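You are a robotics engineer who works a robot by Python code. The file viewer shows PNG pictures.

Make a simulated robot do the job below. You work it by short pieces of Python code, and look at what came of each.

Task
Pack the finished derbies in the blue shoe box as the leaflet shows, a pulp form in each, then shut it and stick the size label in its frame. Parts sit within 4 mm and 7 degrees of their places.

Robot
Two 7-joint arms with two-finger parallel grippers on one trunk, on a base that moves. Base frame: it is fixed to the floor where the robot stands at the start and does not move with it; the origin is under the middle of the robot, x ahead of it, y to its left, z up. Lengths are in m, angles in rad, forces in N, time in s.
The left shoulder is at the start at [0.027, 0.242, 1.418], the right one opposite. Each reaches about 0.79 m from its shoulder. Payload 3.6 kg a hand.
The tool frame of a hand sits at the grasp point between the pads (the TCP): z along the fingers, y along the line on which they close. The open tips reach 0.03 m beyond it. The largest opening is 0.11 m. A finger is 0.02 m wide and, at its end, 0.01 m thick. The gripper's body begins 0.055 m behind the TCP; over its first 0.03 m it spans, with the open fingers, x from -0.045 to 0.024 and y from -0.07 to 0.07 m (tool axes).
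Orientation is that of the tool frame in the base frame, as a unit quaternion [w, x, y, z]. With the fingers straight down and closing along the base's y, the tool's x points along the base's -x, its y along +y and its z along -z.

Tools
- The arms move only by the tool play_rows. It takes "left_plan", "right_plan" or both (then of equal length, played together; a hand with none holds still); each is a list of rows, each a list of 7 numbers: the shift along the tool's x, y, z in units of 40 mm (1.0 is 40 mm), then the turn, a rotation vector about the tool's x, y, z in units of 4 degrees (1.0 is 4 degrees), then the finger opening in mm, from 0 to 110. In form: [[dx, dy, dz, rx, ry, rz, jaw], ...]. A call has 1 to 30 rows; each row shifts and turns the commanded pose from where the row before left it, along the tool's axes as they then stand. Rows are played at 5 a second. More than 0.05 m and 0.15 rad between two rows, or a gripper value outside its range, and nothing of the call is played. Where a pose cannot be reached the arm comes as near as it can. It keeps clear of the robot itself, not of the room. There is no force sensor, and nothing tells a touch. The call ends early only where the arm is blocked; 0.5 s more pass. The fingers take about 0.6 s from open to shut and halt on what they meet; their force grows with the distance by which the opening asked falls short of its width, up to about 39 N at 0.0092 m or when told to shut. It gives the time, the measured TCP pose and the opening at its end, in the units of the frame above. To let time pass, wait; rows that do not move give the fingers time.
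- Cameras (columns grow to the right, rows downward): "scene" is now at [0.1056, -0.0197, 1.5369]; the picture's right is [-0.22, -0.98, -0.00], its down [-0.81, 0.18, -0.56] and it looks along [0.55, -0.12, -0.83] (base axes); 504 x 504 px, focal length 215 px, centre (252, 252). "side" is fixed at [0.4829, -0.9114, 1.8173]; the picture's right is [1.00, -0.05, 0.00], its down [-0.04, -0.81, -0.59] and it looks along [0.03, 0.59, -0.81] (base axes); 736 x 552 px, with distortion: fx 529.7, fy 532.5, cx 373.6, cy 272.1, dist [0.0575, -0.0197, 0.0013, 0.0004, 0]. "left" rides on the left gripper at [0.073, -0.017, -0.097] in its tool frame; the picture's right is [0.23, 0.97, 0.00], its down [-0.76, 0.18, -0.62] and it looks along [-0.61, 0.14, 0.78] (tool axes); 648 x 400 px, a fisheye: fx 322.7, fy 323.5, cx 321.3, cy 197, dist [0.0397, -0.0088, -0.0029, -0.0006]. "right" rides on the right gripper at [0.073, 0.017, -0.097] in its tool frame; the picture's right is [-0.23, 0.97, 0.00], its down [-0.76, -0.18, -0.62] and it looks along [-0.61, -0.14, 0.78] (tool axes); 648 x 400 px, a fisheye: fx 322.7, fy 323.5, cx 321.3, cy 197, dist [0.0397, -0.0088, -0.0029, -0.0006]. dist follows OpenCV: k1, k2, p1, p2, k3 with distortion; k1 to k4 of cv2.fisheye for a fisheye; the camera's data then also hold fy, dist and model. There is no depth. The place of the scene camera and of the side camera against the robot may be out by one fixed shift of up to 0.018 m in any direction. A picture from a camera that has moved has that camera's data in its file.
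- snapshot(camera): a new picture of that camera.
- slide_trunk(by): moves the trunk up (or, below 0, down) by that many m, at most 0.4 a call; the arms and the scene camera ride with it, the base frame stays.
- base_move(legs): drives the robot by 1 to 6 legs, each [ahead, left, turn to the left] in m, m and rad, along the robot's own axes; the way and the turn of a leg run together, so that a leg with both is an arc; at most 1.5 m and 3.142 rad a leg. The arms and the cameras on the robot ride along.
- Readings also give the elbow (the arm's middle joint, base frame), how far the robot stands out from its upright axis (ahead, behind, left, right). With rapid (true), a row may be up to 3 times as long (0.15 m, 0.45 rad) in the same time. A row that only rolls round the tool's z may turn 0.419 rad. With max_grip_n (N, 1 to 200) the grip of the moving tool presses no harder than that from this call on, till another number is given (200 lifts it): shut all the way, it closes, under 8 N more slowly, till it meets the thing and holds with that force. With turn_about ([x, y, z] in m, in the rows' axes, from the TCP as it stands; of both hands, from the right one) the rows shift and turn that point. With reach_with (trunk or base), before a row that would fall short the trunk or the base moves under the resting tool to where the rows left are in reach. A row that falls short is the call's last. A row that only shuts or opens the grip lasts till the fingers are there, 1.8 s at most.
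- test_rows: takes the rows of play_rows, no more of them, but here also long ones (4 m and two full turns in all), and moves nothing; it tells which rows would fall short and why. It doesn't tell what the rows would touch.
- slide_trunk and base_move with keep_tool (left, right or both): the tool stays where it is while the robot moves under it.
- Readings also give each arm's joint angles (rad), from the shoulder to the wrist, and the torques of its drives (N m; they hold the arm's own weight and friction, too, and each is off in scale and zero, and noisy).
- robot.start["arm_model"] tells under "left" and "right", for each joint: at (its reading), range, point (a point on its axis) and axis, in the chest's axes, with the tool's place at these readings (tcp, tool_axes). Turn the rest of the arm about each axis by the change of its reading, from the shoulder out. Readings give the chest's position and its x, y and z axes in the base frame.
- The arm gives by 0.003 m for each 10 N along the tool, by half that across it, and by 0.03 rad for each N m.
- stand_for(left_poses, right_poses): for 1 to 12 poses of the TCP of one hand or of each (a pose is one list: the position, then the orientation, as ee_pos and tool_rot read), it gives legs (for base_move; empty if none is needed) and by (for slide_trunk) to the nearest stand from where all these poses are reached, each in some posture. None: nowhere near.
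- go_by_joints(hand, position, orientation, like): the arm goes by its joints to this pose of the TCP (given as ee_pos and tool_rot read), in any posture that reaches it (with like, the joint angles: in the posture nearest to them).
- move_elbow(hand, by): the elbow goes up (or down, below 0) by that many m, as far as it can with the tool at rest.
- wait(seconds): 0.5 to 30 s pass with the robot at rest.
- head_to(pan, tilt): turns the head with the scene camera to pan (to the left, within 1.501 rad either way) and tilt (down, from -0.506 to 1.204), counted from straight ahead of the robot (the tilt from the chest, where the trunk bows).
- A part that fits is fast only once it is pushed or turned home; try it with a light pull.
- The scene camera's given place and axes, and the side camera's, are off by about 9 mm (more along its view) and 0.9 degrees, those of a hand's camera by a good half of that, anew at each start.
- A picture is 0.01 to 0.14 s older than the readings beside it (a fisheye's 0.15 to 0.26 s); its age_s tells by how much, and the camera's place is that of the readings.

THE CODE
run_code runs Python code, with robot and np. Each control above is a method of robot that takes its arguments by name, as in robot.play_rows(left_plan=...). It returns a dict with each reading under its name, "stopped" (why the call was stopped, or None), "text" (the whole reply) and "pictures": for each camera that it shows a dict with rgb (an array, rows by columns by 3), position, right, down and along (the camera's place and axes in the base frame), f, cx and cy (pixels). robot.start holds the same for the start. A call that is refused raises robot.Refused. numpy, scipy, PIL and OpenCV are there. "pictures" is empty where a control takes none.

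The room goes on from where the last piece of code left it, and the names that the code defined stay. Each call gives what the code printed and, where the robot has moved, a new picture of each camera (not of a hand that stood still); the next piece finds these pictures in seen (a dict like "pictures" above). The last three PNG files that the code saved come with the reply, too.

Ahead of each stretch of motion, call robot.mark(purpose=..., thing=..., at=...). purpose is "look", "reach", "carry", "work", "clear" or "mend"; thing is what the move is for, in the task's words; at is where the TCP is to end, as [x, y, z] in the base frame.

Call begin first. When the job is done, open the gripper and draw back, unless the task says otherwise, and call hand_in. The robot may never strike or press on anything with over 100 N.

Request:
begin()

```text
The code runs in /workdir/runs/start0.
t: 0.0
left_ee_pos: [0.3445, -0.0535, 1.1908]
left_tool_rot: [0.001, 0.0, 1.0, 0.0]
left_opening: 0.1101
left_joint angles: [1.346, 0.068, -1.442, 1.726, 2.079, -2.128, 2.36]
left_joint torques: [15.08, -1.48, 7.39, 0.98, 0.07, 0.03, -0.03]
left_elbow: [0.3312, 0.2362, 1.3451]
right_ee_pos: [0.1767, -0.6754, 1.1741]
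right_tool_rot: [0.0, 0.0, 1.0, 0.0]
right_opening: 0.1097
right_joint angles: [0.977, 0.478, 1.435, 1.592, 1.101, 2.578, 0.183]
right_joint torques: [7.62, 7.52, -5.47, 3.68, 0.03, -0.12, 0.01]
right_elbow: [0.2445, -0.4101, 1.2678]
trunk travel left (down, up): [-0.532, 0.232]
robot x, y, heading: [-0.0028, 0.0003, 0.004]
stands out: [0.41, 0.27, 0.303, 0.746]
chest position: [0.0081, -0.0004, 1.4193]
chest axes: [[0.9998, 0.0, -0.0193], [0.0, 1.0, 0.0003], [0.0193, -0.0003, 0.9998]]
head pan, tilt: [-0.22, 0.976]
at 0 s; pictures: scene, right, left, side
```

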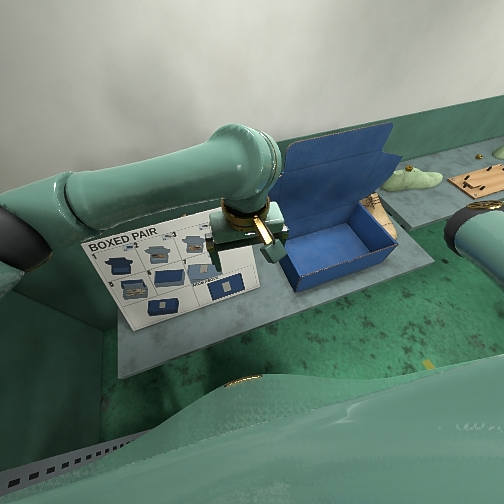

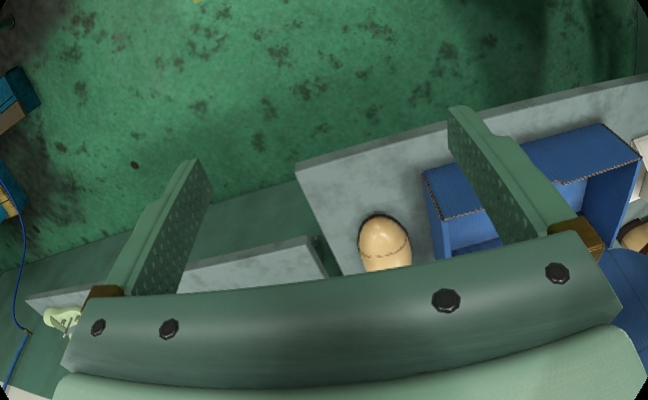

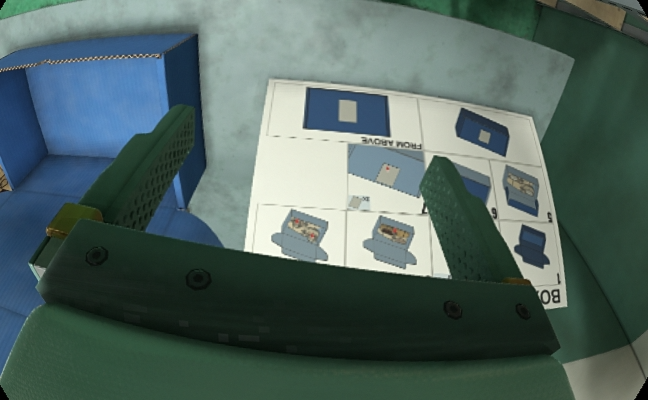

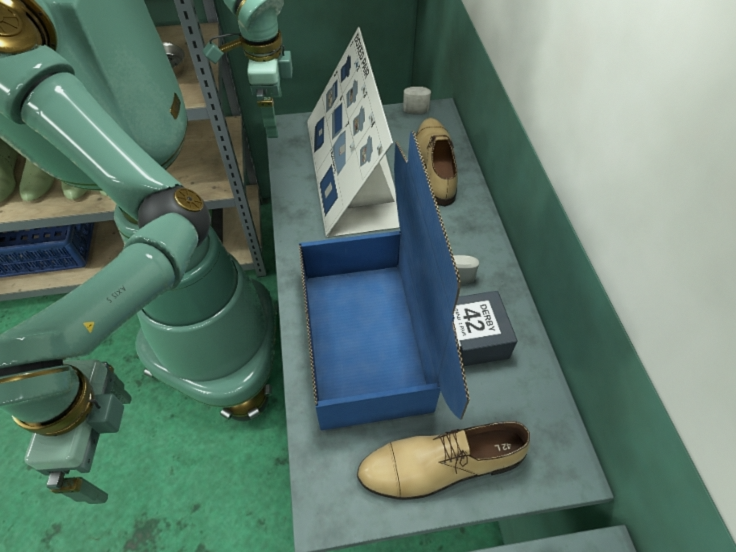

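```python
import cv2, os, json
from PIL import Image
print(robot.start.keys())
P=robot.start['pictures']
for k,v in P.items():
    print(k,{a:(b if a!='rgb' else b.shape) for a,b in v.items()})
print(robot.start['arm_model'])
def crop(p,box,s,name):
    im=Image.fromarray(p['rgb'] if isinstance(p,dict) else p).crop(box)
    im=im.resize((int(im.width*s),int(im.height*s)),Image.LANCZOS); im.save(name); return im
crop(P['scene'],(70,190,280,340),5,'a.png')
im=Image.fromarray(P['left']['rgb']).rotate(180).crop((60,70,420,340)); im.resize((im.width*3,im.height*3),Image.LANCZOS).save('b.png')
crop(P['side'],(280,20,640,540),2,'c.png')
```

```text
dict_keys(['stopped', 'text', 't', 'left_ee_pos', 'left_tool_rot', 'left_opening', 'left_joint angles', 'left_joint torques', 'left_elbow', 'right_ee_pos', 'right_tool_rot', 'right_opening', 'right_joint angles', 'right_joint torques', 'right_elbow', 'trunk travel left (down, up)', 'robot x, y, heading', 'stands out', 'chest position', 'chest axes', 'head pan, tilt', 'pictures', 'arm_model'])
scene {'position': array([ 0.1056, -0.0197,  1.5369]), 'right': array([-2.177e-01, -9.760e-01, -2.000e-04]), 'down': array([-0.8083,  0.1804, -0.5604]), 'along': array([ 0.547 , -0.1219, -0.8282]), 'f': 214.7, 'cx': 252.0, 'cy': 252.0, 'age_s': 0.05, 'rgb': (504, 504, 3)}
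right {'position': array([ 0.1046, -0.6576,  1.2713]), 'right': array([2.271e-01, 9.739e-01, 2.000e-04]), 'down': array([ 0.7617, -0.1777,  0.6231]), 'along': array([ 0.6069, -0.1413, -0.7821]), 'f': 322.7, 'cx': 321.3, 'cy': 197.0, 'fy': 323.5, 'dist': array([ 0.0397, -0.0088, -0.0029, -0.0006]), 'model': 'fisheye', 'age_s': 0.228, 'rgb': (400, 648, 3)}
left {'position': array([ 0.2718, -0.0713,  1.2884]), 'right': array([-0.2259,  0.9741,  0.0016]), 'down': array([0.7616, 0.1755, 0.6239]), 'along': array([ 0.6074,  0.1422, -0.7816]), 'f': 322.7, 'cx': 321.3, 'cy': 197.0, 'fy': 323.5, 'dist': array([ 0.0397, -0.0088, -0.0029, -0.0006]), 'model': 'fisheye', 'age_s': 0.179, 'rgb': (400, 648, 3)}
side {'position': array([ 0.4829, -0.9114,  1.8173]), 'right': array([ 0.9986, -0.0535,  0.    ]), 'down': array([-0.0432, -0.8071, -0.5889]), 'along': array([ 0.0315,  0.588 , -0.8082]), 'f': 529.7, 'cx': 373.6, 'cy': 272.1, 'fy': 532.5, 'dist': array([ 0.0575, -0.0197,  0.0013,  0.0004,  0.    ]), 'model': 'radial', 'age_s': 0.1, 'rgb': (552, 736, 3)}
{'left': {'at': [1.34617, 0.06754, -1.44077, 1.727, 2.07851, -2.12703, 2.36021], 'range': [[-1.15192, 2.96706], [-0.40143, 2.56563], [-2.56563, 2.56563], [0.03491, 2.51327], [-2.86234, 2.86234], [-2.86234, 2.86234], [-3.00197, 3.00197]], 'point': [[0.0195, 0.174, 0.0002], [0.0195, 0.2421, 0.0002], [0.1105, 0.2484, -0.0206], [0.3257, 0.2343, -0.0658], [0.3488, 0.1407, -0.0583], [0.3374, -0.0528, -0.0299], [0.3384, -0.0528, -0.0849]], 'axis': [[0.0, -1.0, 0.0003], [0.2224, 0.0002, 0.975], [-0.9727, -0.0674, 0.2219], [-0.212, -0.1295, -0.9687], [0.0584, 0.9877, -0.1449], [-0.6197, 0.6146, 0.4881], [-0.0194, 0.0002, 0.9998]], 'slides': [False, False, False, False, False, False, False], 'tcp': [0.341, -0.0528, -0.2199], 'tool_axes': [[-0.9998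, -0.0005, -0.0194], [-0.0005, 1.0, -0.0003], [0.0194, -0.0002, -0.9998]]}, 'right': {'at': [0.97738, 0.47805, 1.43484, 1.59174, 1.10095, 2.57715, 0.18291], 'range': [[-1.15192, 2.96706], [-0.40143, 2.56563], [-2.56563, 2.56563], [0.03491, 2.51327], [-2.86234, 2.86234], [-2.86234, 2.86234], [-3.00197, 3.00197]], 'point': [[0.0195, -0.1733, 0.0003], [0.0195, -0.2414, 0.0003], [0.0884, -0.2844, -0.0461], [0.2404, -0.4106, -0.1438], [0.2324, -0.5047, -0.1232], [0.1702, -0.675, -0.0492], [0.1713, -0.675, -0.1042]], 'axis': [[0.0, -1.0, 0.0003], [-0.5589, -0.0002, -0.8292], [0.7362, -0.4602, -0.4962], [-0.6055, -0.1206, -0.7866], [-0.3176, -0.8697, 0.3778], [0.1672, -0.8518, -0.4965], [0.0194, -0.0006, -0.9998]], 'slides': [False, False, False, False, False, False, False], 'tcp': [0.1739, -0.6751, -0.2392], 'tool_axes': [[-0.9998, 0.0, -0.0194], [0.0, 1.0, -0.0006], [0.0194, -0.0006, -0.9998]]}}
at 0 s; pictures: a.png, b.png, c.png
```

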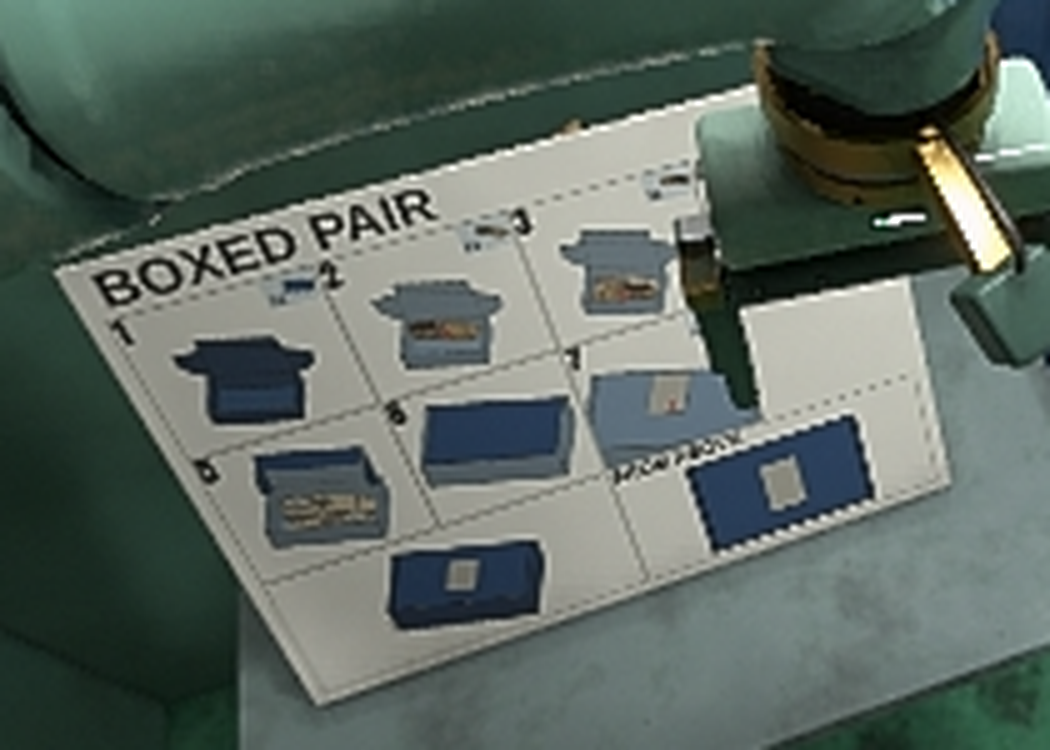

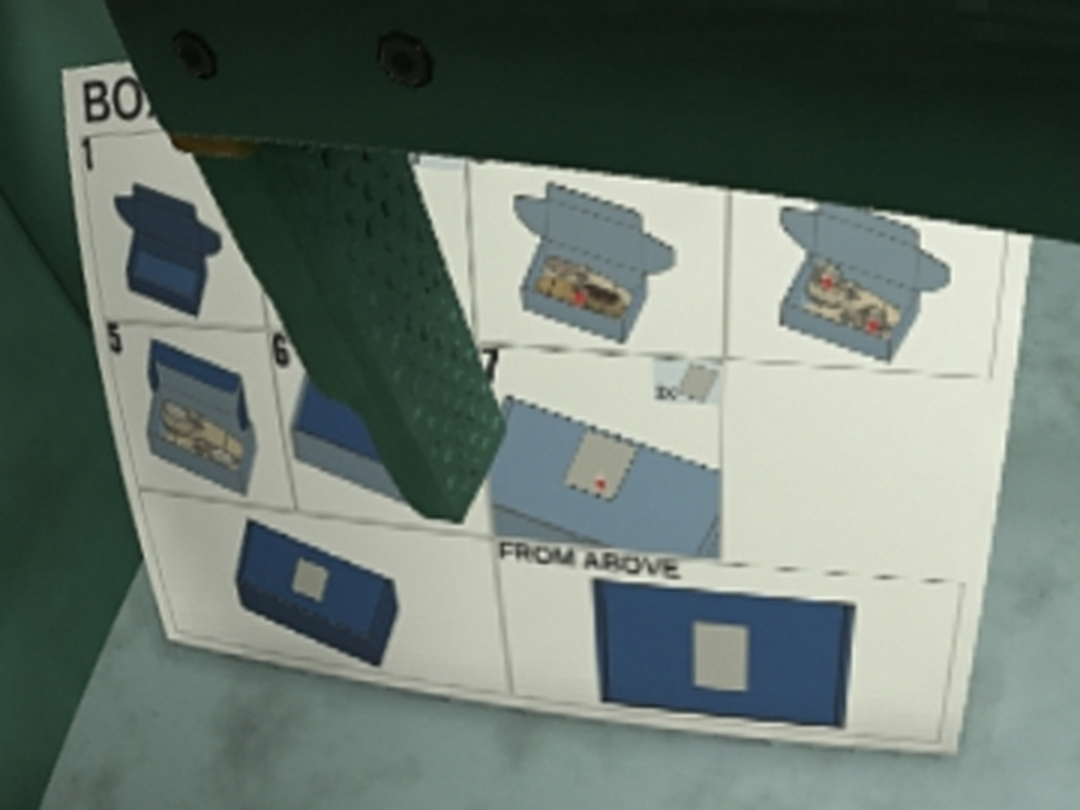

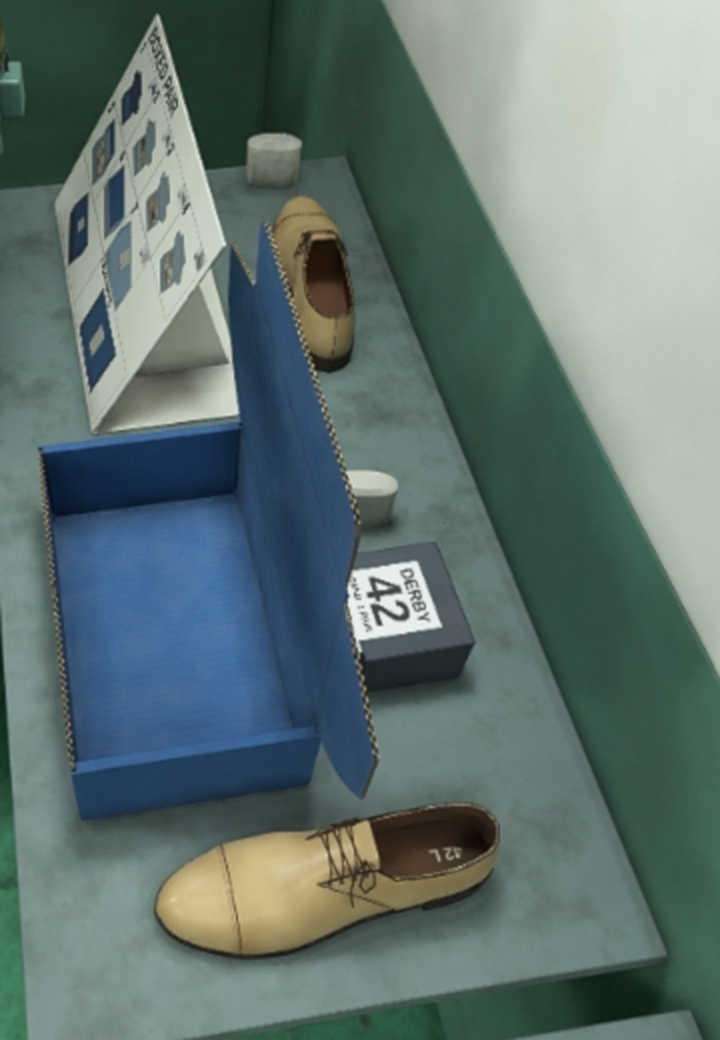

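```python
from scipy.spatial.transform import Rotation as Rot
from scipy.optimize import least_squares
np.set_printoptions(precision=4,suppress=True)
def camR(p): return np.array([p['right'],p['down'],p['along']])
def proj(p,X):
    X=np.atleast_2d(np.array(X,float)); c=(X-p['position'])@camR(p).T
    m=p.get('model'); fx=p['f']; fy=p.get('fy',fx)
    if m=='fisheye':
        r=np.hypot(c[:,0],c[:,1]); th=np.arctan2(r,c[:,2]); k=p['dist']
        td=th*(1+k[0]*th**2+k[1]*th**4+k[2]*th**6+k[3]*th**8); s=td/np.maximum(r,1e-9)
        x=c[:,0]*s;y=c[:,1]*s
    else:
        x=c[:,0]/c[:,2];y=c[:,1]/c[:,2]
        if m=='radial':
            k1,k2,p1,p2,k3=p['dist']; r2=x*x+y*y; g=1+k1*r2+k2*r2**2+k3*r2**3
            x,y=x*g+2*p1*x*y+p2*(r2+2*x*x), y*g+p1*(r2+2*y*y)+2*p2*x*y
    return np.stack([fx*x+p['cx'],fy*y+p['cy']],1)
def ray(p,uv):
    m=p.get('model'); fx=p['f']; fy=p.get('fy',fx)
    x=(uv[0]-p['cx'])/fx; y=(uv[1]-p['cy'])/fy
    if m=='fisheye':
        td=np.hypot(x,y); th=td;k=p['dist']
        for _ in range(30): th=td/(1+k[0]*th**2+k[1]*th**4+k[2]*th**6+k[3]*th**8)
        d=np.array([np.sin(th)*x/max(td,1e-9),np.sin(th)*y/max(td,1e-9),np.cos(th)])
    elif m=='radial':
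        k1,k2,p1,p2,k3=p['dist']; x0,y0=x,y
        for _ in range(30):
            r2=x*x+y*y; g=1+k1*r2+k2*r2**2+k3*r2**3
            x,y=(x0-2*p1*x*y-p2*(r2+2*x*x))/g,(y0-p1*(r2+2*y*y)-2*p2*x*y)/g
        d=np.array([x,y,1])
    else: d=np.array([x,y,1])
    d=camR(p).T@d; return d/np.linalg.norm(d)
def onz(p,uv,z):
    d=ray(p,uv); return p['position']+d*(z-p['position'][2])/d[2]
def tri(obs):
    A=np.zeros((3,3));b=np.zeros(3)
    for p,uv in obs:
        d=ray(p,uv);M=np.eye(3)-np.outer(d,d);A+=M;b+=M@p['position']
    X=np.linalg.solve(A,b)
    return X,[np.round(proj(p,X)[0]-uv,1).tolist() for p,uv in obs]
from PIL import ImageDraw
def gcrop(p,box,s,name,step=10,pts=None,lines=None,gamma=1.0):
    a=p['rgb'] if isinstance(p,dict) else p
    if gamma!=1: a=(255*(a/255.)**gamma).astype(np.uint8)
    im=Image.fromarray(a).crop(box); im=im.resize((int(im.width*s),int(im.height*s)),Image.BICUBIC)
    d=ImageDraw.Draw(im)
    f=lambda u,v:((u-box[0]+.5)*s,(v-box[1]+.5)*s)
    if step:
        for u in range(-(-box[0]//step)*step,box[2],step):
            x,_=f(u,0); d.line([x,0,x,6],fill=(255,255,0)); 
            if u%(2*step)==0: d.text((x-8,7),str(u),fill=(255,255,0))
        for v in range(-(-box[1]//step)*step,box[3],step):
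            _,y=f(0,v); d.line([0,y,6,y],fill=(255,255,0)); 
            if v%(2*step)==0: d.text((8,y-5),str(v),fill=(255,255,0))
    if pts is not None:
        for q in pts:
            x,y=f(*q); d.ellipse([x-2,y-2,x+2,y+2],outline=(255,0,0))
    if lines is not None:
        for L in lines: d.line([c for q in L for c in f(*q)],fill=(255,0,255),width=1)
    if name: im.save(name)
    return im
S0=P
gcrop(P['scene'],(260,110,450,310),5,'a.png')
gcrop(P['side'],(280,200,540,440),4,'b.png')
gcrop(P['right'],(280,60,648,280),3,'c.png')
```

```text
at 0 s; pictures: a.png, b.png, c.png
```

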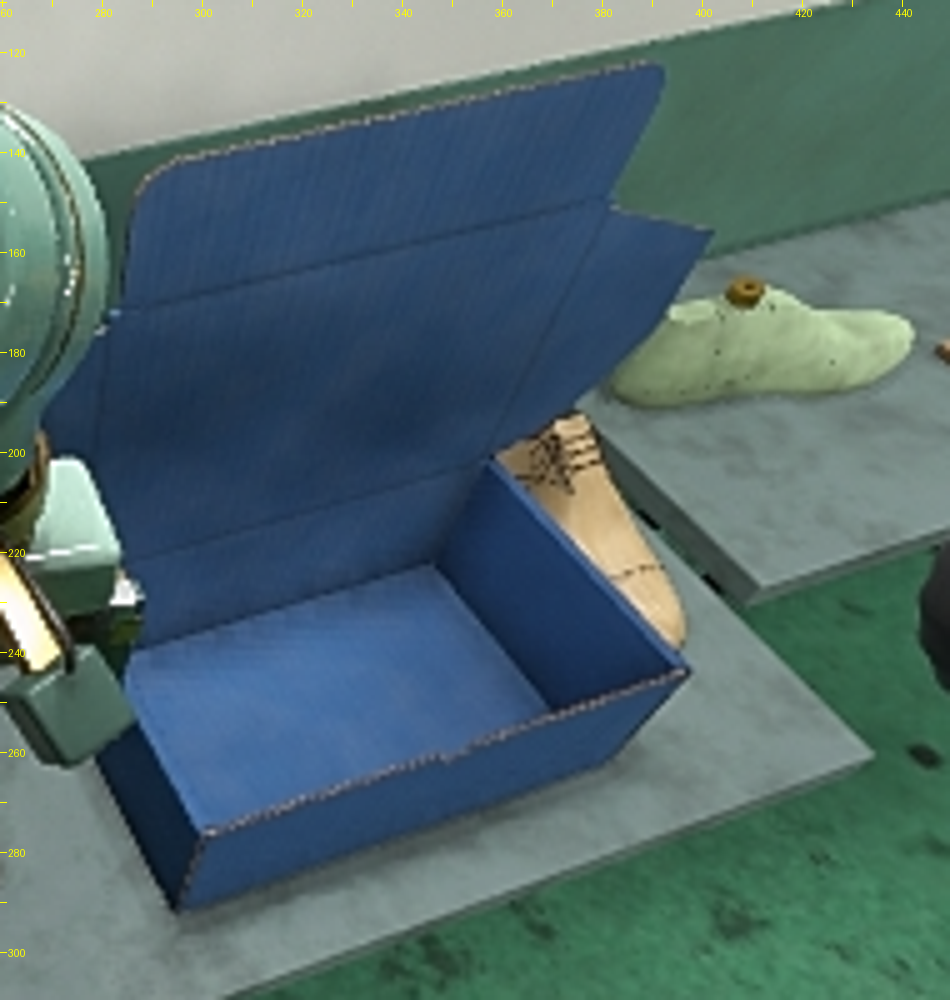

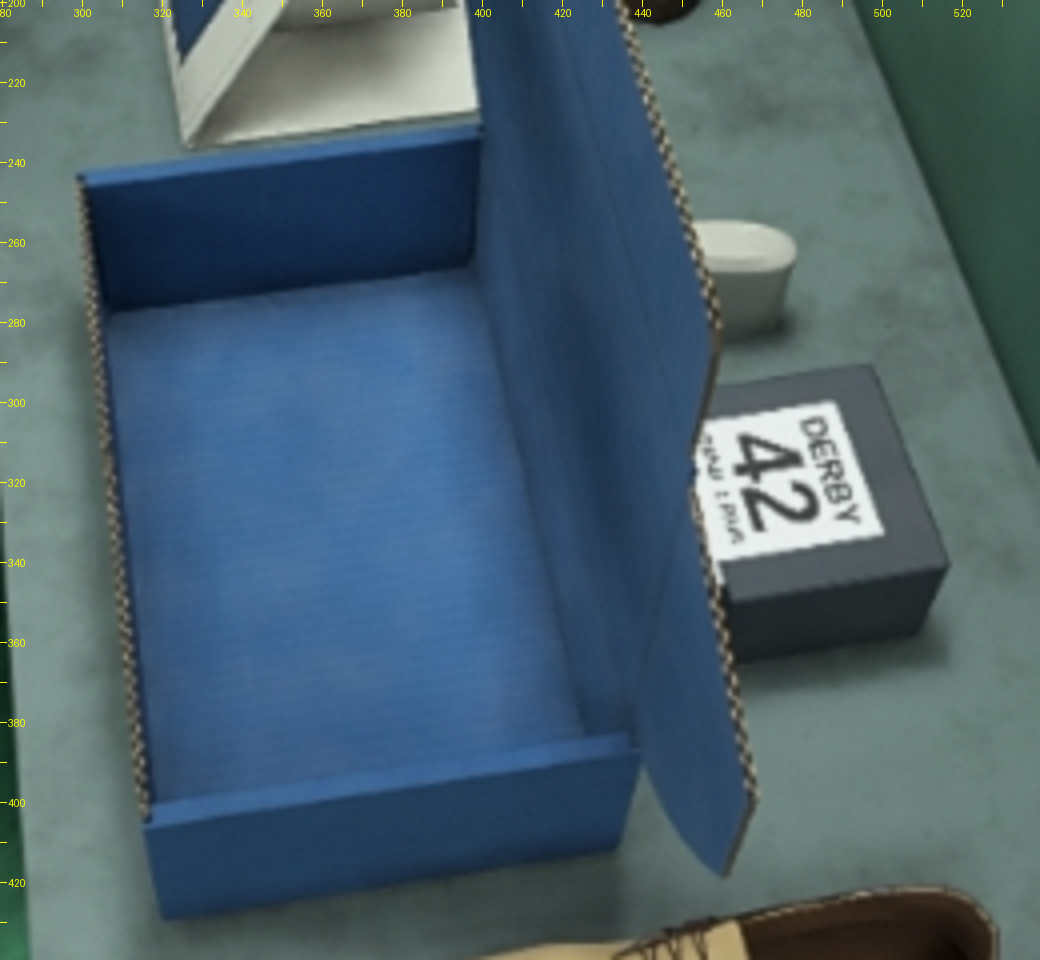

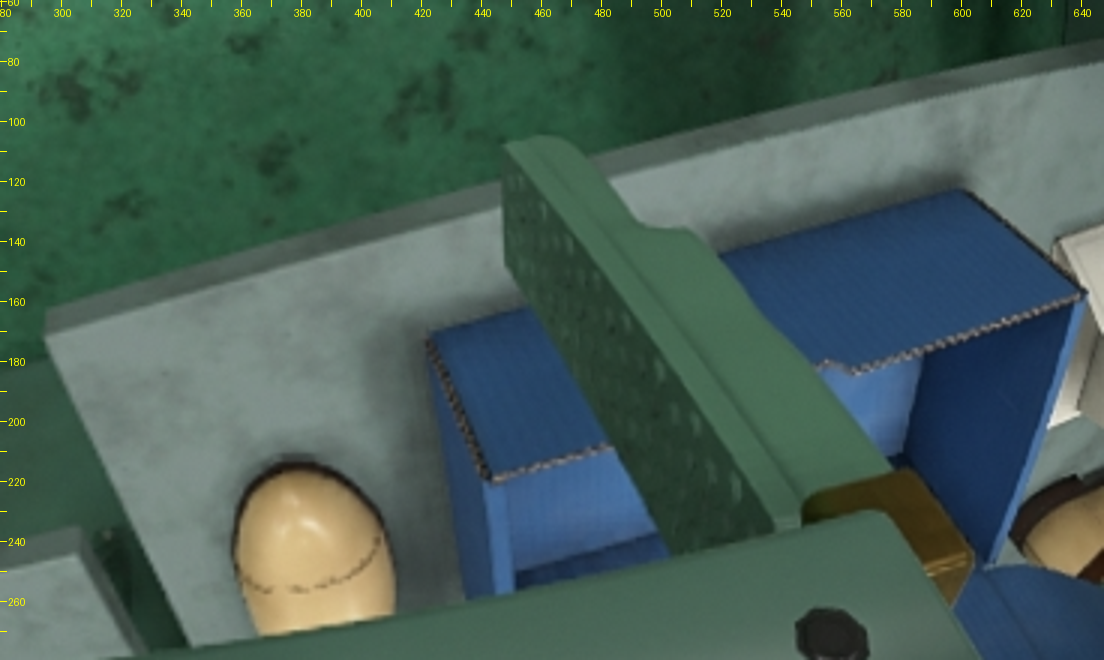

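```python
gcrop(P['left'],(0,10,300,250),3.5,'a.png')
gcrop(P['side'],(280,400,630,552),3,'b.png')
gcrop(P['side'],(250,15,490,245),4.5,'c.png')
```

```text
at 0 s; pictures: a.png, b.png, c.png
```

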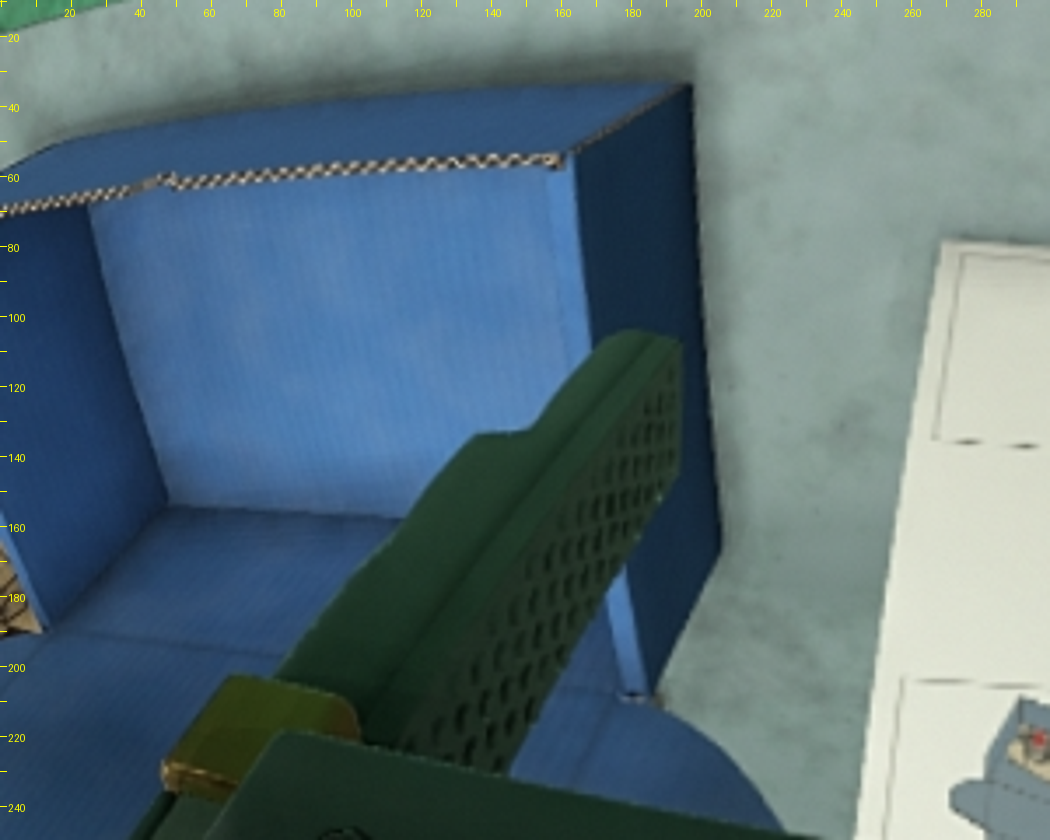

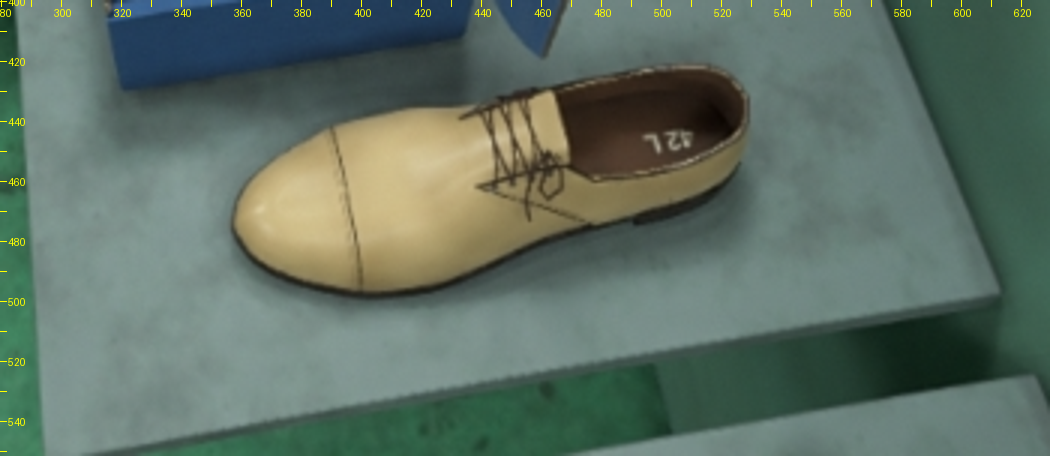

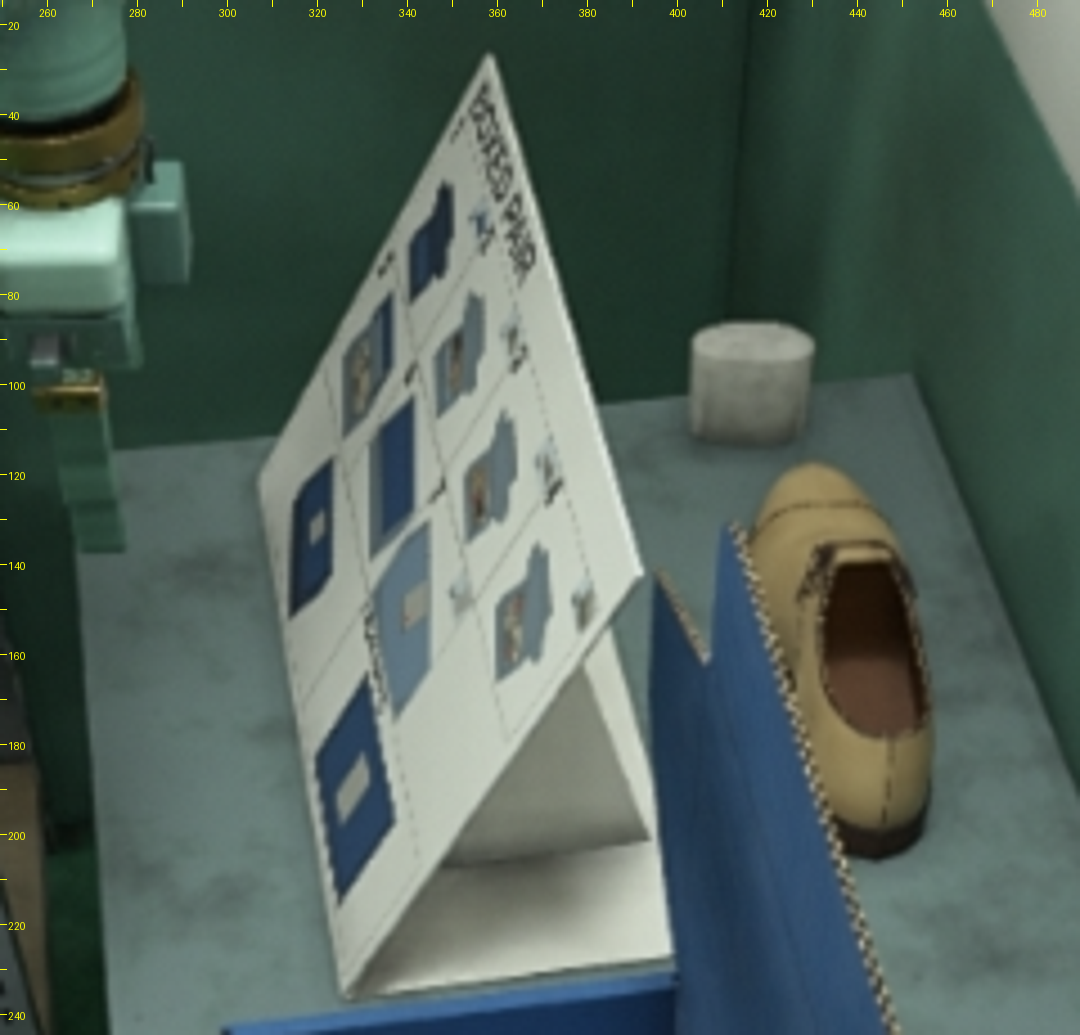

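```python
obs={
'FLT':{'scene':(300.3,276),'side':(299,243),'right':(641.5,157.5),'left':(162.5,54)},
'FLO':{'scene':(294.5,291.5),'right':(601,122.5),'left':(197,34)},
'FRT':{'scene':(397.3,243.5),'side':(315.5,406),'right':(443,220)},
'FRO':{'scene':(381,262),'side':(320.3,429),'right':(422,171)},
'BRTi':{'scene':(357.5,201.5),'side':(437,382.5),'left':(13,189)},
'BRIb':{'scene':(345.7,222.5),'left':(47.5,153.5)},
'BLT':{'side':(399,231),'right':(611,247),'left':(185,208)},
'TabFR':{'scene':(434,260.5),'right':(295,172)},
'LidR':{'scene':(381.5,150.5),'side':(452,320)},
'FlapRtip':{'scene':(402,155.5),'side':(468,399)},
'LeafFR':{'scene':(259.7,287),'side':(326.5,236),'left':(268.5,78.5),'right':(631,139)},
'LeafFL':{'scene':(133.5,331),'side':(306.5,123),'left':(532,117)},
'LeafTL':{'scene':(81,243.5),'side':(358.3,26.5),'left':(567,306.5)},
}
for k,o in obs.items():
    X,e=tri([(P[c],uv) for c,uv in o.items()]); print(k,X,e)
```

```text
FLT [ 0.3684 -0.219   0.9736] [[-1.8, -1.2], [0.7, 1.1], [1.2, -1.8], [-3.9, -2.9]]
FLO [ 0.3692 -0.2202  0.8613] [[-1.7, -1.4], [-0.3, -1.4], [-2.8, -2.9]]
FRT [ 0.405  -0.5667  0.978 ] [[-0.1, 0.0], [-0.2, -0.2], [-0.4, 0.2]]
FRO [ 0.4031 -0.5668  0.8683] [[-0.3, -0.3], [-0.8, 0.6], [0.3, 0.1]]
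BRTi [ 0.6139 -0.5345  0.9746] [[-1.2, 0.3], [1.5, -0.5], [-2.4, -1.7]]
BRIb [ 0.6261 -0.5462  0.847 ] [[-0.2, -0.6], [0.0, -1.4]]
BLT [ 0.5786 -0.1937  0.9718] [[1.9, 0.0], [1.6, -2.0], [-2.1, -0.2]]
TabFR [ 0.3636 -0.7588  0.8682] [[-0.0, 0.5], [-0.0, 1.2]]
LidR [ 0.6154 -0.531   1.1748] [[0.5, 0.6], [1.2, -1.0]]
FlapRtip [ 0.6273 -0.6321  1.1378] [[0.6, 0.6], [1.5, -1.2]]
LeafFR [ 0.4152 -0.1117  0.8615] [[-1.2, -2.6], [-0.1, 1.9], [-0.7, -3.1], [1.6, -2.0]]
LeafFL [0.3588 0.301  0.86  ] [[-1.2, -3.3], [-0.6, 1.5], [1.7, -4.4]]
LeafTL [0.5106 0.3251 1.1149] [[-1.3, -3.1], [-0.6, 2.8], [2.7, -2.1]]
at 0 s; pictures: none, as the robot has not moved
```

```python
def rectify(p,O,U,V,W,H,interp=cv2.INTER_CUBIC):
    u,v=np.meshgrid((np.arange(W)+.5)/W,(np.arange(H)+.5)/H)
    X=O+u.reshape(-1,1)*U+v.reshape(-1,1)*V
    q=proj(p,X).astype(np.float32)
    return cv2.remap(p['rgb'],q[:,0].reshape(H,W),q[:,1].reshape(H,W),interp)
LFR=np.array([0.4152,-0.1117,0.8615]);LFL=np.array([0.3588,0.301,0.86]);LTL=np.array([0.5106,0.3251,1.1149])
U=LFR-LFL;V=LFL-LTL
print(np.linalg.norm(U),np.linalg.norm(V))
for c,n in (('left','a.png'),('scene','b.png'),('side','c.png')):
    # average several snapshots against grain
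    acc=[robot.snapshot(camera=c)['pictures'][c]['rgb'].astype(float) for i in range(6)]
    q=dict(P[c]); q['rgb']=np.mean(acc,0).astype(np.uint8)
    Image.fromarray(rectify(q,LTL-0.03*U-.03*V,U*1.06,V*1.06,1400,1000,cv2.INTER_LANCZOS4)).save(n)
for n,uv,z in (('label block corner',(516.5,340.5),0.92),('blk b',(509,358),0.86),('form near top',(465,260),0.92),('form far top',(416.5,90.5),0.92),('form far bot',(416,110),0.86),('far shoe heel',(444,204),0.86),('far shoe toe',(430,118),0.89),('near toe',(357,476),0.875),('near heel',(529,433),0.93),('tab BR',(612,497),0.86),('tab BL',(452,98),0.86)):
    print(n,onz(P['side'],uv,z))
```

```text
0.4165387136869753 0.29765426252617316
label block corner [ 0.7814 -0.4333  0.92  ]
blk b [ 0.7781 -0.4394  0.86  ]
form near top [ 0.7137 -0.2373  0.92  ]
form far top [0.6695 0.3531 0.92  ]
form far bot [0.6716 0.3479 0.86  ]
far shoe heel [ 0.7043 -0.0181  0.86  ]
far shoe toe [0.7004 0.2722 0.89  ]
near toe [ 0.4683 -0.6525  0.875 ]
near heel [ 0.761  -0.6127  0.93  ]
tab BR [ 0.8963 -0.7016  0.86  ]
tab BL [0.7815 0.3963 0.86  ]
at 0 s; pictures: a.png, b.png, c.png
```

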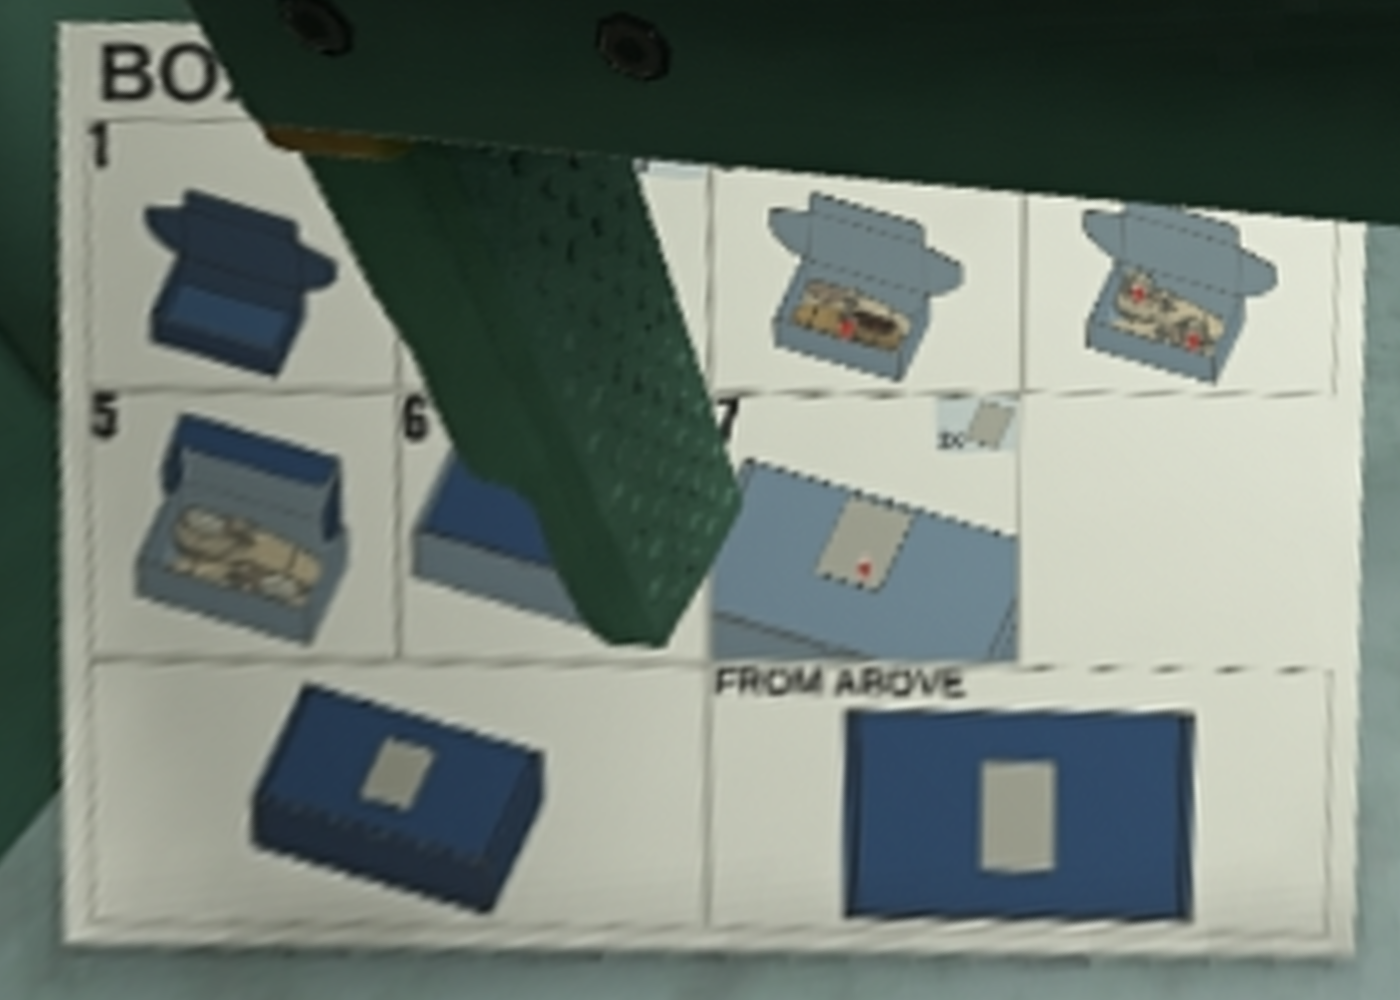

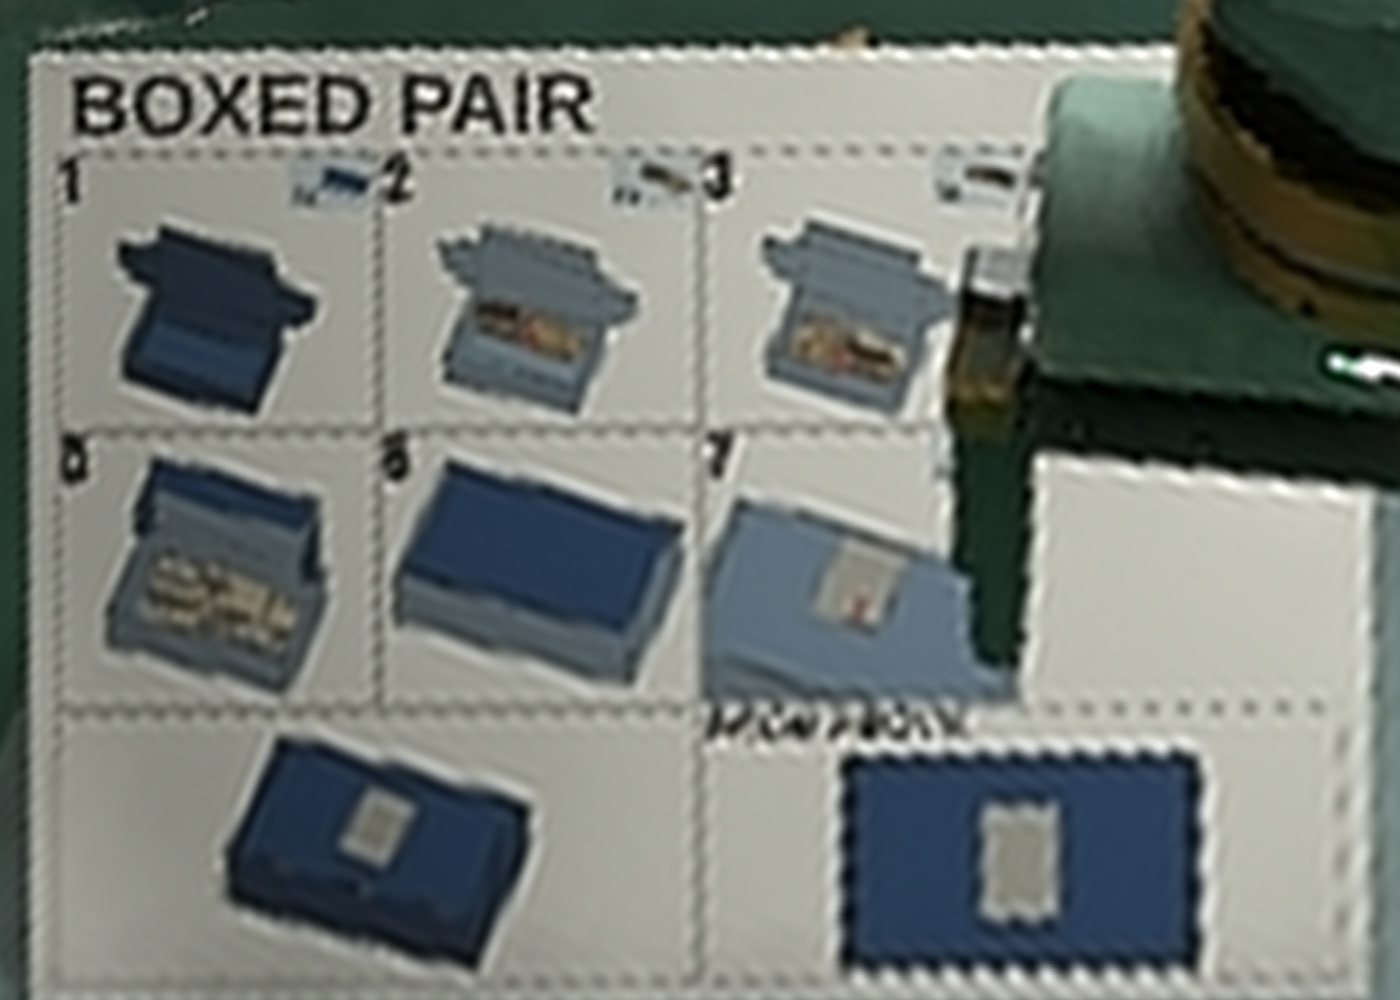

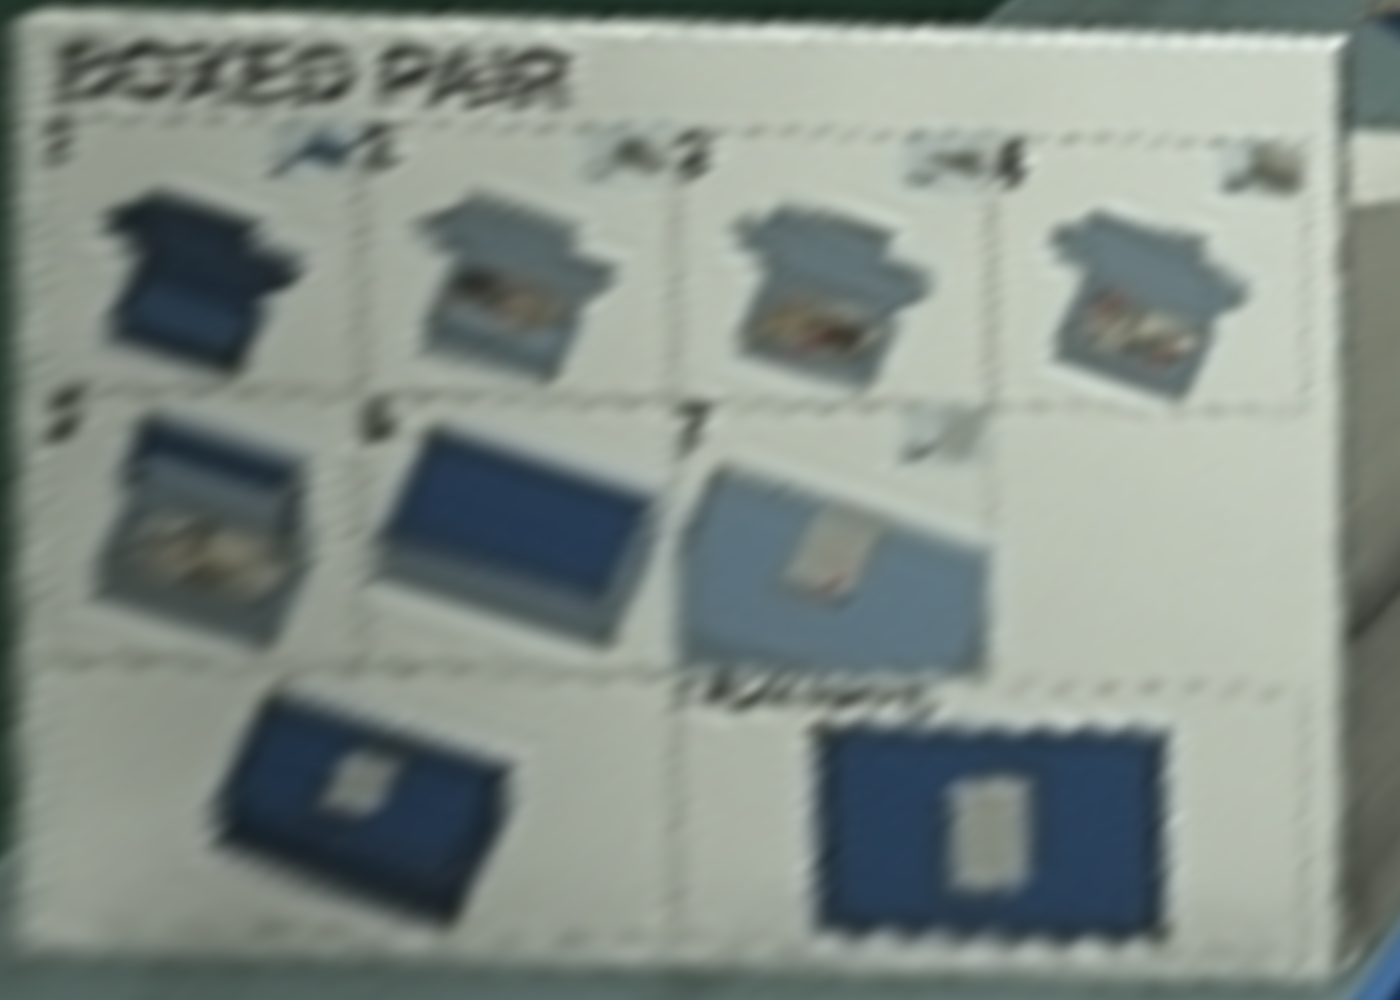

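```python
from scipy.spatial.transform import Slerp
from scipy.interpolate import CubicSpline, PchipInterpolator
def q2R(q): return Rot.from_quat([q[1],q[2],q[3],q[0]]).as_matrix()
def R2q(R):
    q=Rot.from_matrix(R).as_quat(); return [float(q[3]),float(q[0]),float(q[1]),float(q[2])]
ST={'r':robot.start}
def pose(h):
    r=ST['r']; return np.array(r[h+'_ee_pos']),q2R(r[h+'_tool_rot'])
JAW={'left':110.,'right':110.}
def unit(v): v=np.array(v,float); return v/np.linalg.norm(v)
def frame(z,y):
    z=unit(z); y=np.array(y,float); y=unit(y-z*(y@z)); return np.stack([np.cross(y,z),y,z],1)
def rotv(ax,deg): return Rot.from_rotvec(unit(ax)*np.radians(deg)).as_matrix()
def dense(p0,R0,j0,wps,blend=0.04,v=0.04,w=0.12):
    # polyline in pose space, corners rounded; returns dense samples and 'cost' (rows) along it
    K=[(np.array(p0,float),R0,j0)]
    for wp in wps:
        K.append((np.array(wp[0],float),wp[1] if len(wp)>1 and wp[1] is not None else K[-1][1],wp[2] if len(wp)>2 and wp[2] is not None else K[-1][2]))
    def lerp(a,b,t):
        return (a[0]+(b[0]-a[0])*t, a[1]@Rot.from_rotvec(Rot.from_matrix(a[1].T@b[1]).as_rotvec()*t).as_matrix(), a[2]+(b[2]-a[2])*t)
    L=[max(np.linalg.norm(K[i+1][0]-K[i][0]),Rot.from_matrix(K[i][1].T@K[i+1][1]).magnitude()*v/w,1e-6) for i in range(len(K)-1)]
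    bl=[0]+[min(blend if np.isscalar(blend) else blend[i-1],L[i-1]/2,L[i]/2) for i in range(1,len(K)-1)]+[0]
    out=[K[0]]
    for i in range(len(K)-1):
        t0=bl[i]/L[i]; t1=1-bl[i+1]/L[i]
        for t in np.linspace(t0,t1,30)[1:]: out.append(lerp(K[i],K[i+1],t))
        if i<len(K)-2 and bl[i+1]>0:
            a=lerp(K[i],K[i+1],t1); b=lerp(K[i+1],K[i+2],bl[i+1]/L[i+1])
            for t in np.linspace(0,1,20)[1:]: out.append(lerp(lerp(a,K[i+1],t),lerp(K[i+1],b,t),t))
    c=[0]
    for a,b in zip(out[:-1],out[1:]):
        c.append(c[-1]+max(np.linalg.norm(b[0]-a[0])/v,Rot.from_matrix(a[1].T@b[1]).magnitude()/w,abs(b[2]-a[2])/60,1e-9))
    return out,np.array(c),lerp
def sample(p0,R0,j0,wps,n=None,blend=0.04,v=0.04,w=0.12,ease=True):
    out,c,lerp=dense(p0,R0,j0,wps,blend,v,w)
    T=c[-1]
    if n is None: n=max(int(np.ceil(T+(1.5 if ease else 0))),2)
    sp=np.ones(n)
    if ease and n>=4: sp[0]=.5; sp[-1]=.35; sp[-2]=.75
    s=np.cumsum(sp)/sp.sum()*T
    res=[]
    for x in s:
        i=min(max(np.searchsorted(c,x)-1,0),len(out)-2); res.append(lerp(out[i],out[i+1],min(1,(x-c[i])/(c[i+1]-c[i]))))
    return res
def torows(p,R,seq):
    rows=[]
    for q,Q,j in seq:
        rows.append([float(x) for x in list(R.T@(q-p)/0.04)+list(np.degrees(Rot.from_matrix(R.T@Q).as_rotvec())/4)+[min(110,max(0,j))]]); p,R=q,Q
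    return rows
def plan(h,wps,start=None,**k):
    p,R=start if start is not None else pose(h)
    return torows(p,R,sample(p,R,JAW[h],wps,**k))
def show(r,hs=('left','right')):
    ST['r']={**ST['r'],**r}
    print('t',r.get('t'),'stopped:',r.get('stopped'),'base',r.get('robot x, y, heading'),'chest',r.get('chest position'))
    for h in hs:
        print(h,r.get(h+'_ee_pos'),r.get(h+'_tool_rot'),'open',r.get(h+'_opening'),'elbow',r.get(h+'_elbow'),'q',r.get(h+'_joint angles'),'tq',r.get(h+'_joint torques'))
def play(h,rows,**k):
    for i in range(0,len(rows),30):
        r=robot.play_rows(**{h+'_plan':rows[i:i+30]},**k); JAW[h]=rows[i:i+30][-1][6]
        if r['stopped']: print(r['text']); break
    show(r,(h,)); return r
def go(h,wps,pk={},start=None,**k): return play(h,plan(h,wps,start=start,**k),**pk)
def test(h,wps,start=None,**k):
    rows=plan(h,wps,start=start,**k)
    if len(rows)>30: rows=plan(h,wps,start=start,**{**k,'n':30})
    r=robot.test_rows(**{h+'_plan':rows}); print(len(rows),'rows:',r['text']); return r
CAMP={'left':np.array([0.073,-0.017,-0.097]),'right':np.array([0.073,0.017,-0.097])}
Ul=unit(U);Vl=unit(V-Ul*(V@Ul));Nl=np.cross(Vl,Ul); print(Nl)
def lookpose(u,v,dist,ang=24):
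    z=rotv(-Ul,ang)@(-Nl)
    if z[2]>(-Nl)[2]: z=rotv(Ul,ang)@(-Nl)
    R=frame(z,-Ul)
    cam=LTL+u*U+v*V+Nl*dist
    p=cam-R@CAMP['left']
    tips=[((p+R@np.array([a,b,0.03]))-LTL)@Nl for a in(-.01,.01) for b in (-.065,.065)]
    return p,R,min(tips)
for a in ((.68,.27,.18),(.2,.45,.18)):
    p,R,c=lookpose(*a); print(p,R[:,2],c)
p,R,c=lookpose(.68,.27,.18)
r=test('left',[(p,R)]); print(r.keys())
```

```text
[-0.8488 -0.1141  0.5163]
[0.4672 0.0497 1.1022] [ 0.5675  0.0746 -0.82  ] 0.03022058550409817
[0.4128 0.2435 1.0556] [ 0.5675  0.0746 -0.82  ] 0.030220585504098254
7 rows: every row is in reach
dict_keys(['stopped', 'text', 'every row is in reach', 'pictures'])
at 0 s; pictures: scene, side
```

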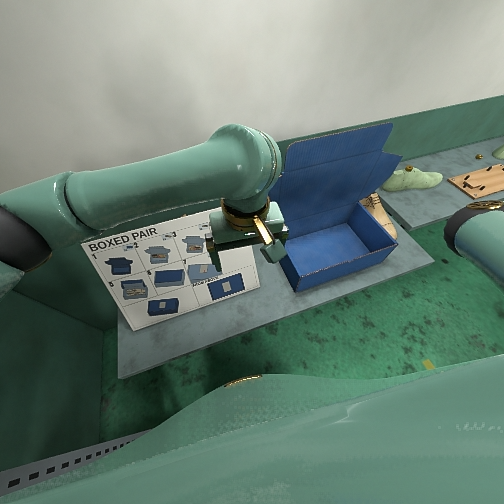

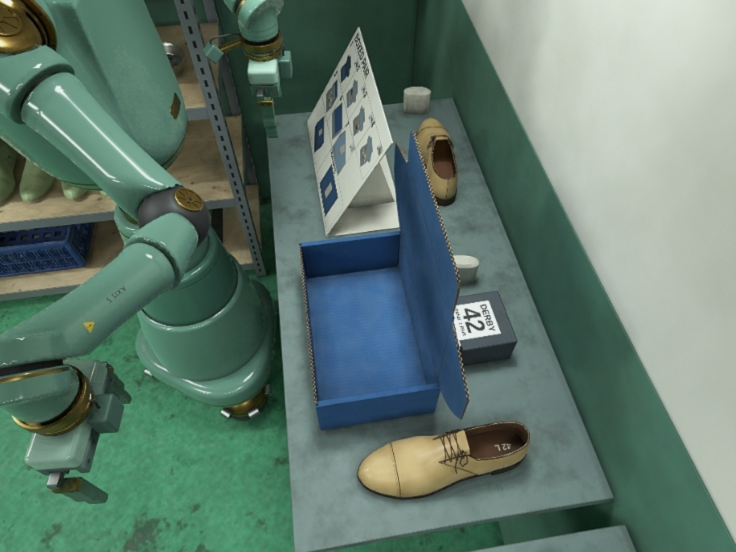

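```python
CAMAX={}
for h in ('left','right'):
    p,R=pose(h); CAMAX[h]=(R.T@(P[h]['position']-p),camR(P[h])@R)
    print(h,CAMAX[h])
def vcam(h,p,R):
    c=dict(P[h]); c['position']=p+R@CAMAX[h][0]; A=CAMAX[h][1]@R.T; c['right'],c['down'],c['along']=A; return c
pan={2:(.29,.46,.17,.40),3:(.54,.70,.17,.40),4:(.78,.94,.17,.41),5:(.055,.22,.43,.68),6:(.27,.49,.44,.66)}
def prev(a):
    p,R,c=lookpose(*a); cam=vcam('left',p,R); L=[]
    for k,(u0,u1,v0,v1) in pan.items():
        L.append(proj(cam,[LTL+u*U+v*V for u,v in((u0,v0),(u1,v0),(u1,v1),(u0,v1),(u0,v0))]))
    print(a,p,c)
    return np.array(gcrop(P['left'],(0,0,648,400),1,None,step=0,lines=L))
ims=[prev(a) for a in((.70,.27,.175,22),(.70,.30,.175,24),(.66,.25,.172,20),(.2,.52,.175,22),(.25,.5,.175,24),(.28,.52,.18,26))]
Image.fromarray(np.vstack([np.hstack(ims[:3]),np.hstack(ims[3:])])).save('a.png')
```

```text
left (array([ 0.0725, -0.0178, -0.0977]), array([[ 0.2259,  0.9741, -0.0021],
       [-0.7628,  0.1755, -0.6224],
       [-0.6058,  0.1422,  0.7828]]))
right (array([ 0.0721,  0.0178, -0.0972]), array([[-0.2271,  0.9739, -0.0002],
       [-0.7617, -0.1777, -0.6231],
       [-0.6069, -0.1413,  0.7821]]))
(0.7, 0.27, 0.175, 22) [0.4738 0.0422 1.1037] 0.026155303216497103
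(0.7, 0.3, 0.175, 24) [0.468  0.0413 1.092 ] 0.025220585504098225
(0.66, 0.25, 0.172, 20) [0.4782 0.0597 1.1113] 0.024271365264159007
(0.2, 0.52, 0.175, 22) [0.4077 0.2426 1.0392] 0.026155303216497103
(0.25, 0.5, 0.175, 24) [0.4123 0.2222 1.0404] 0.025220585504098256
(0.28, 0.52, 0.18, 26) [0.4053 0.2086 1.0339] 0.02946835093651235
at 0 s; pictures: a.png
```

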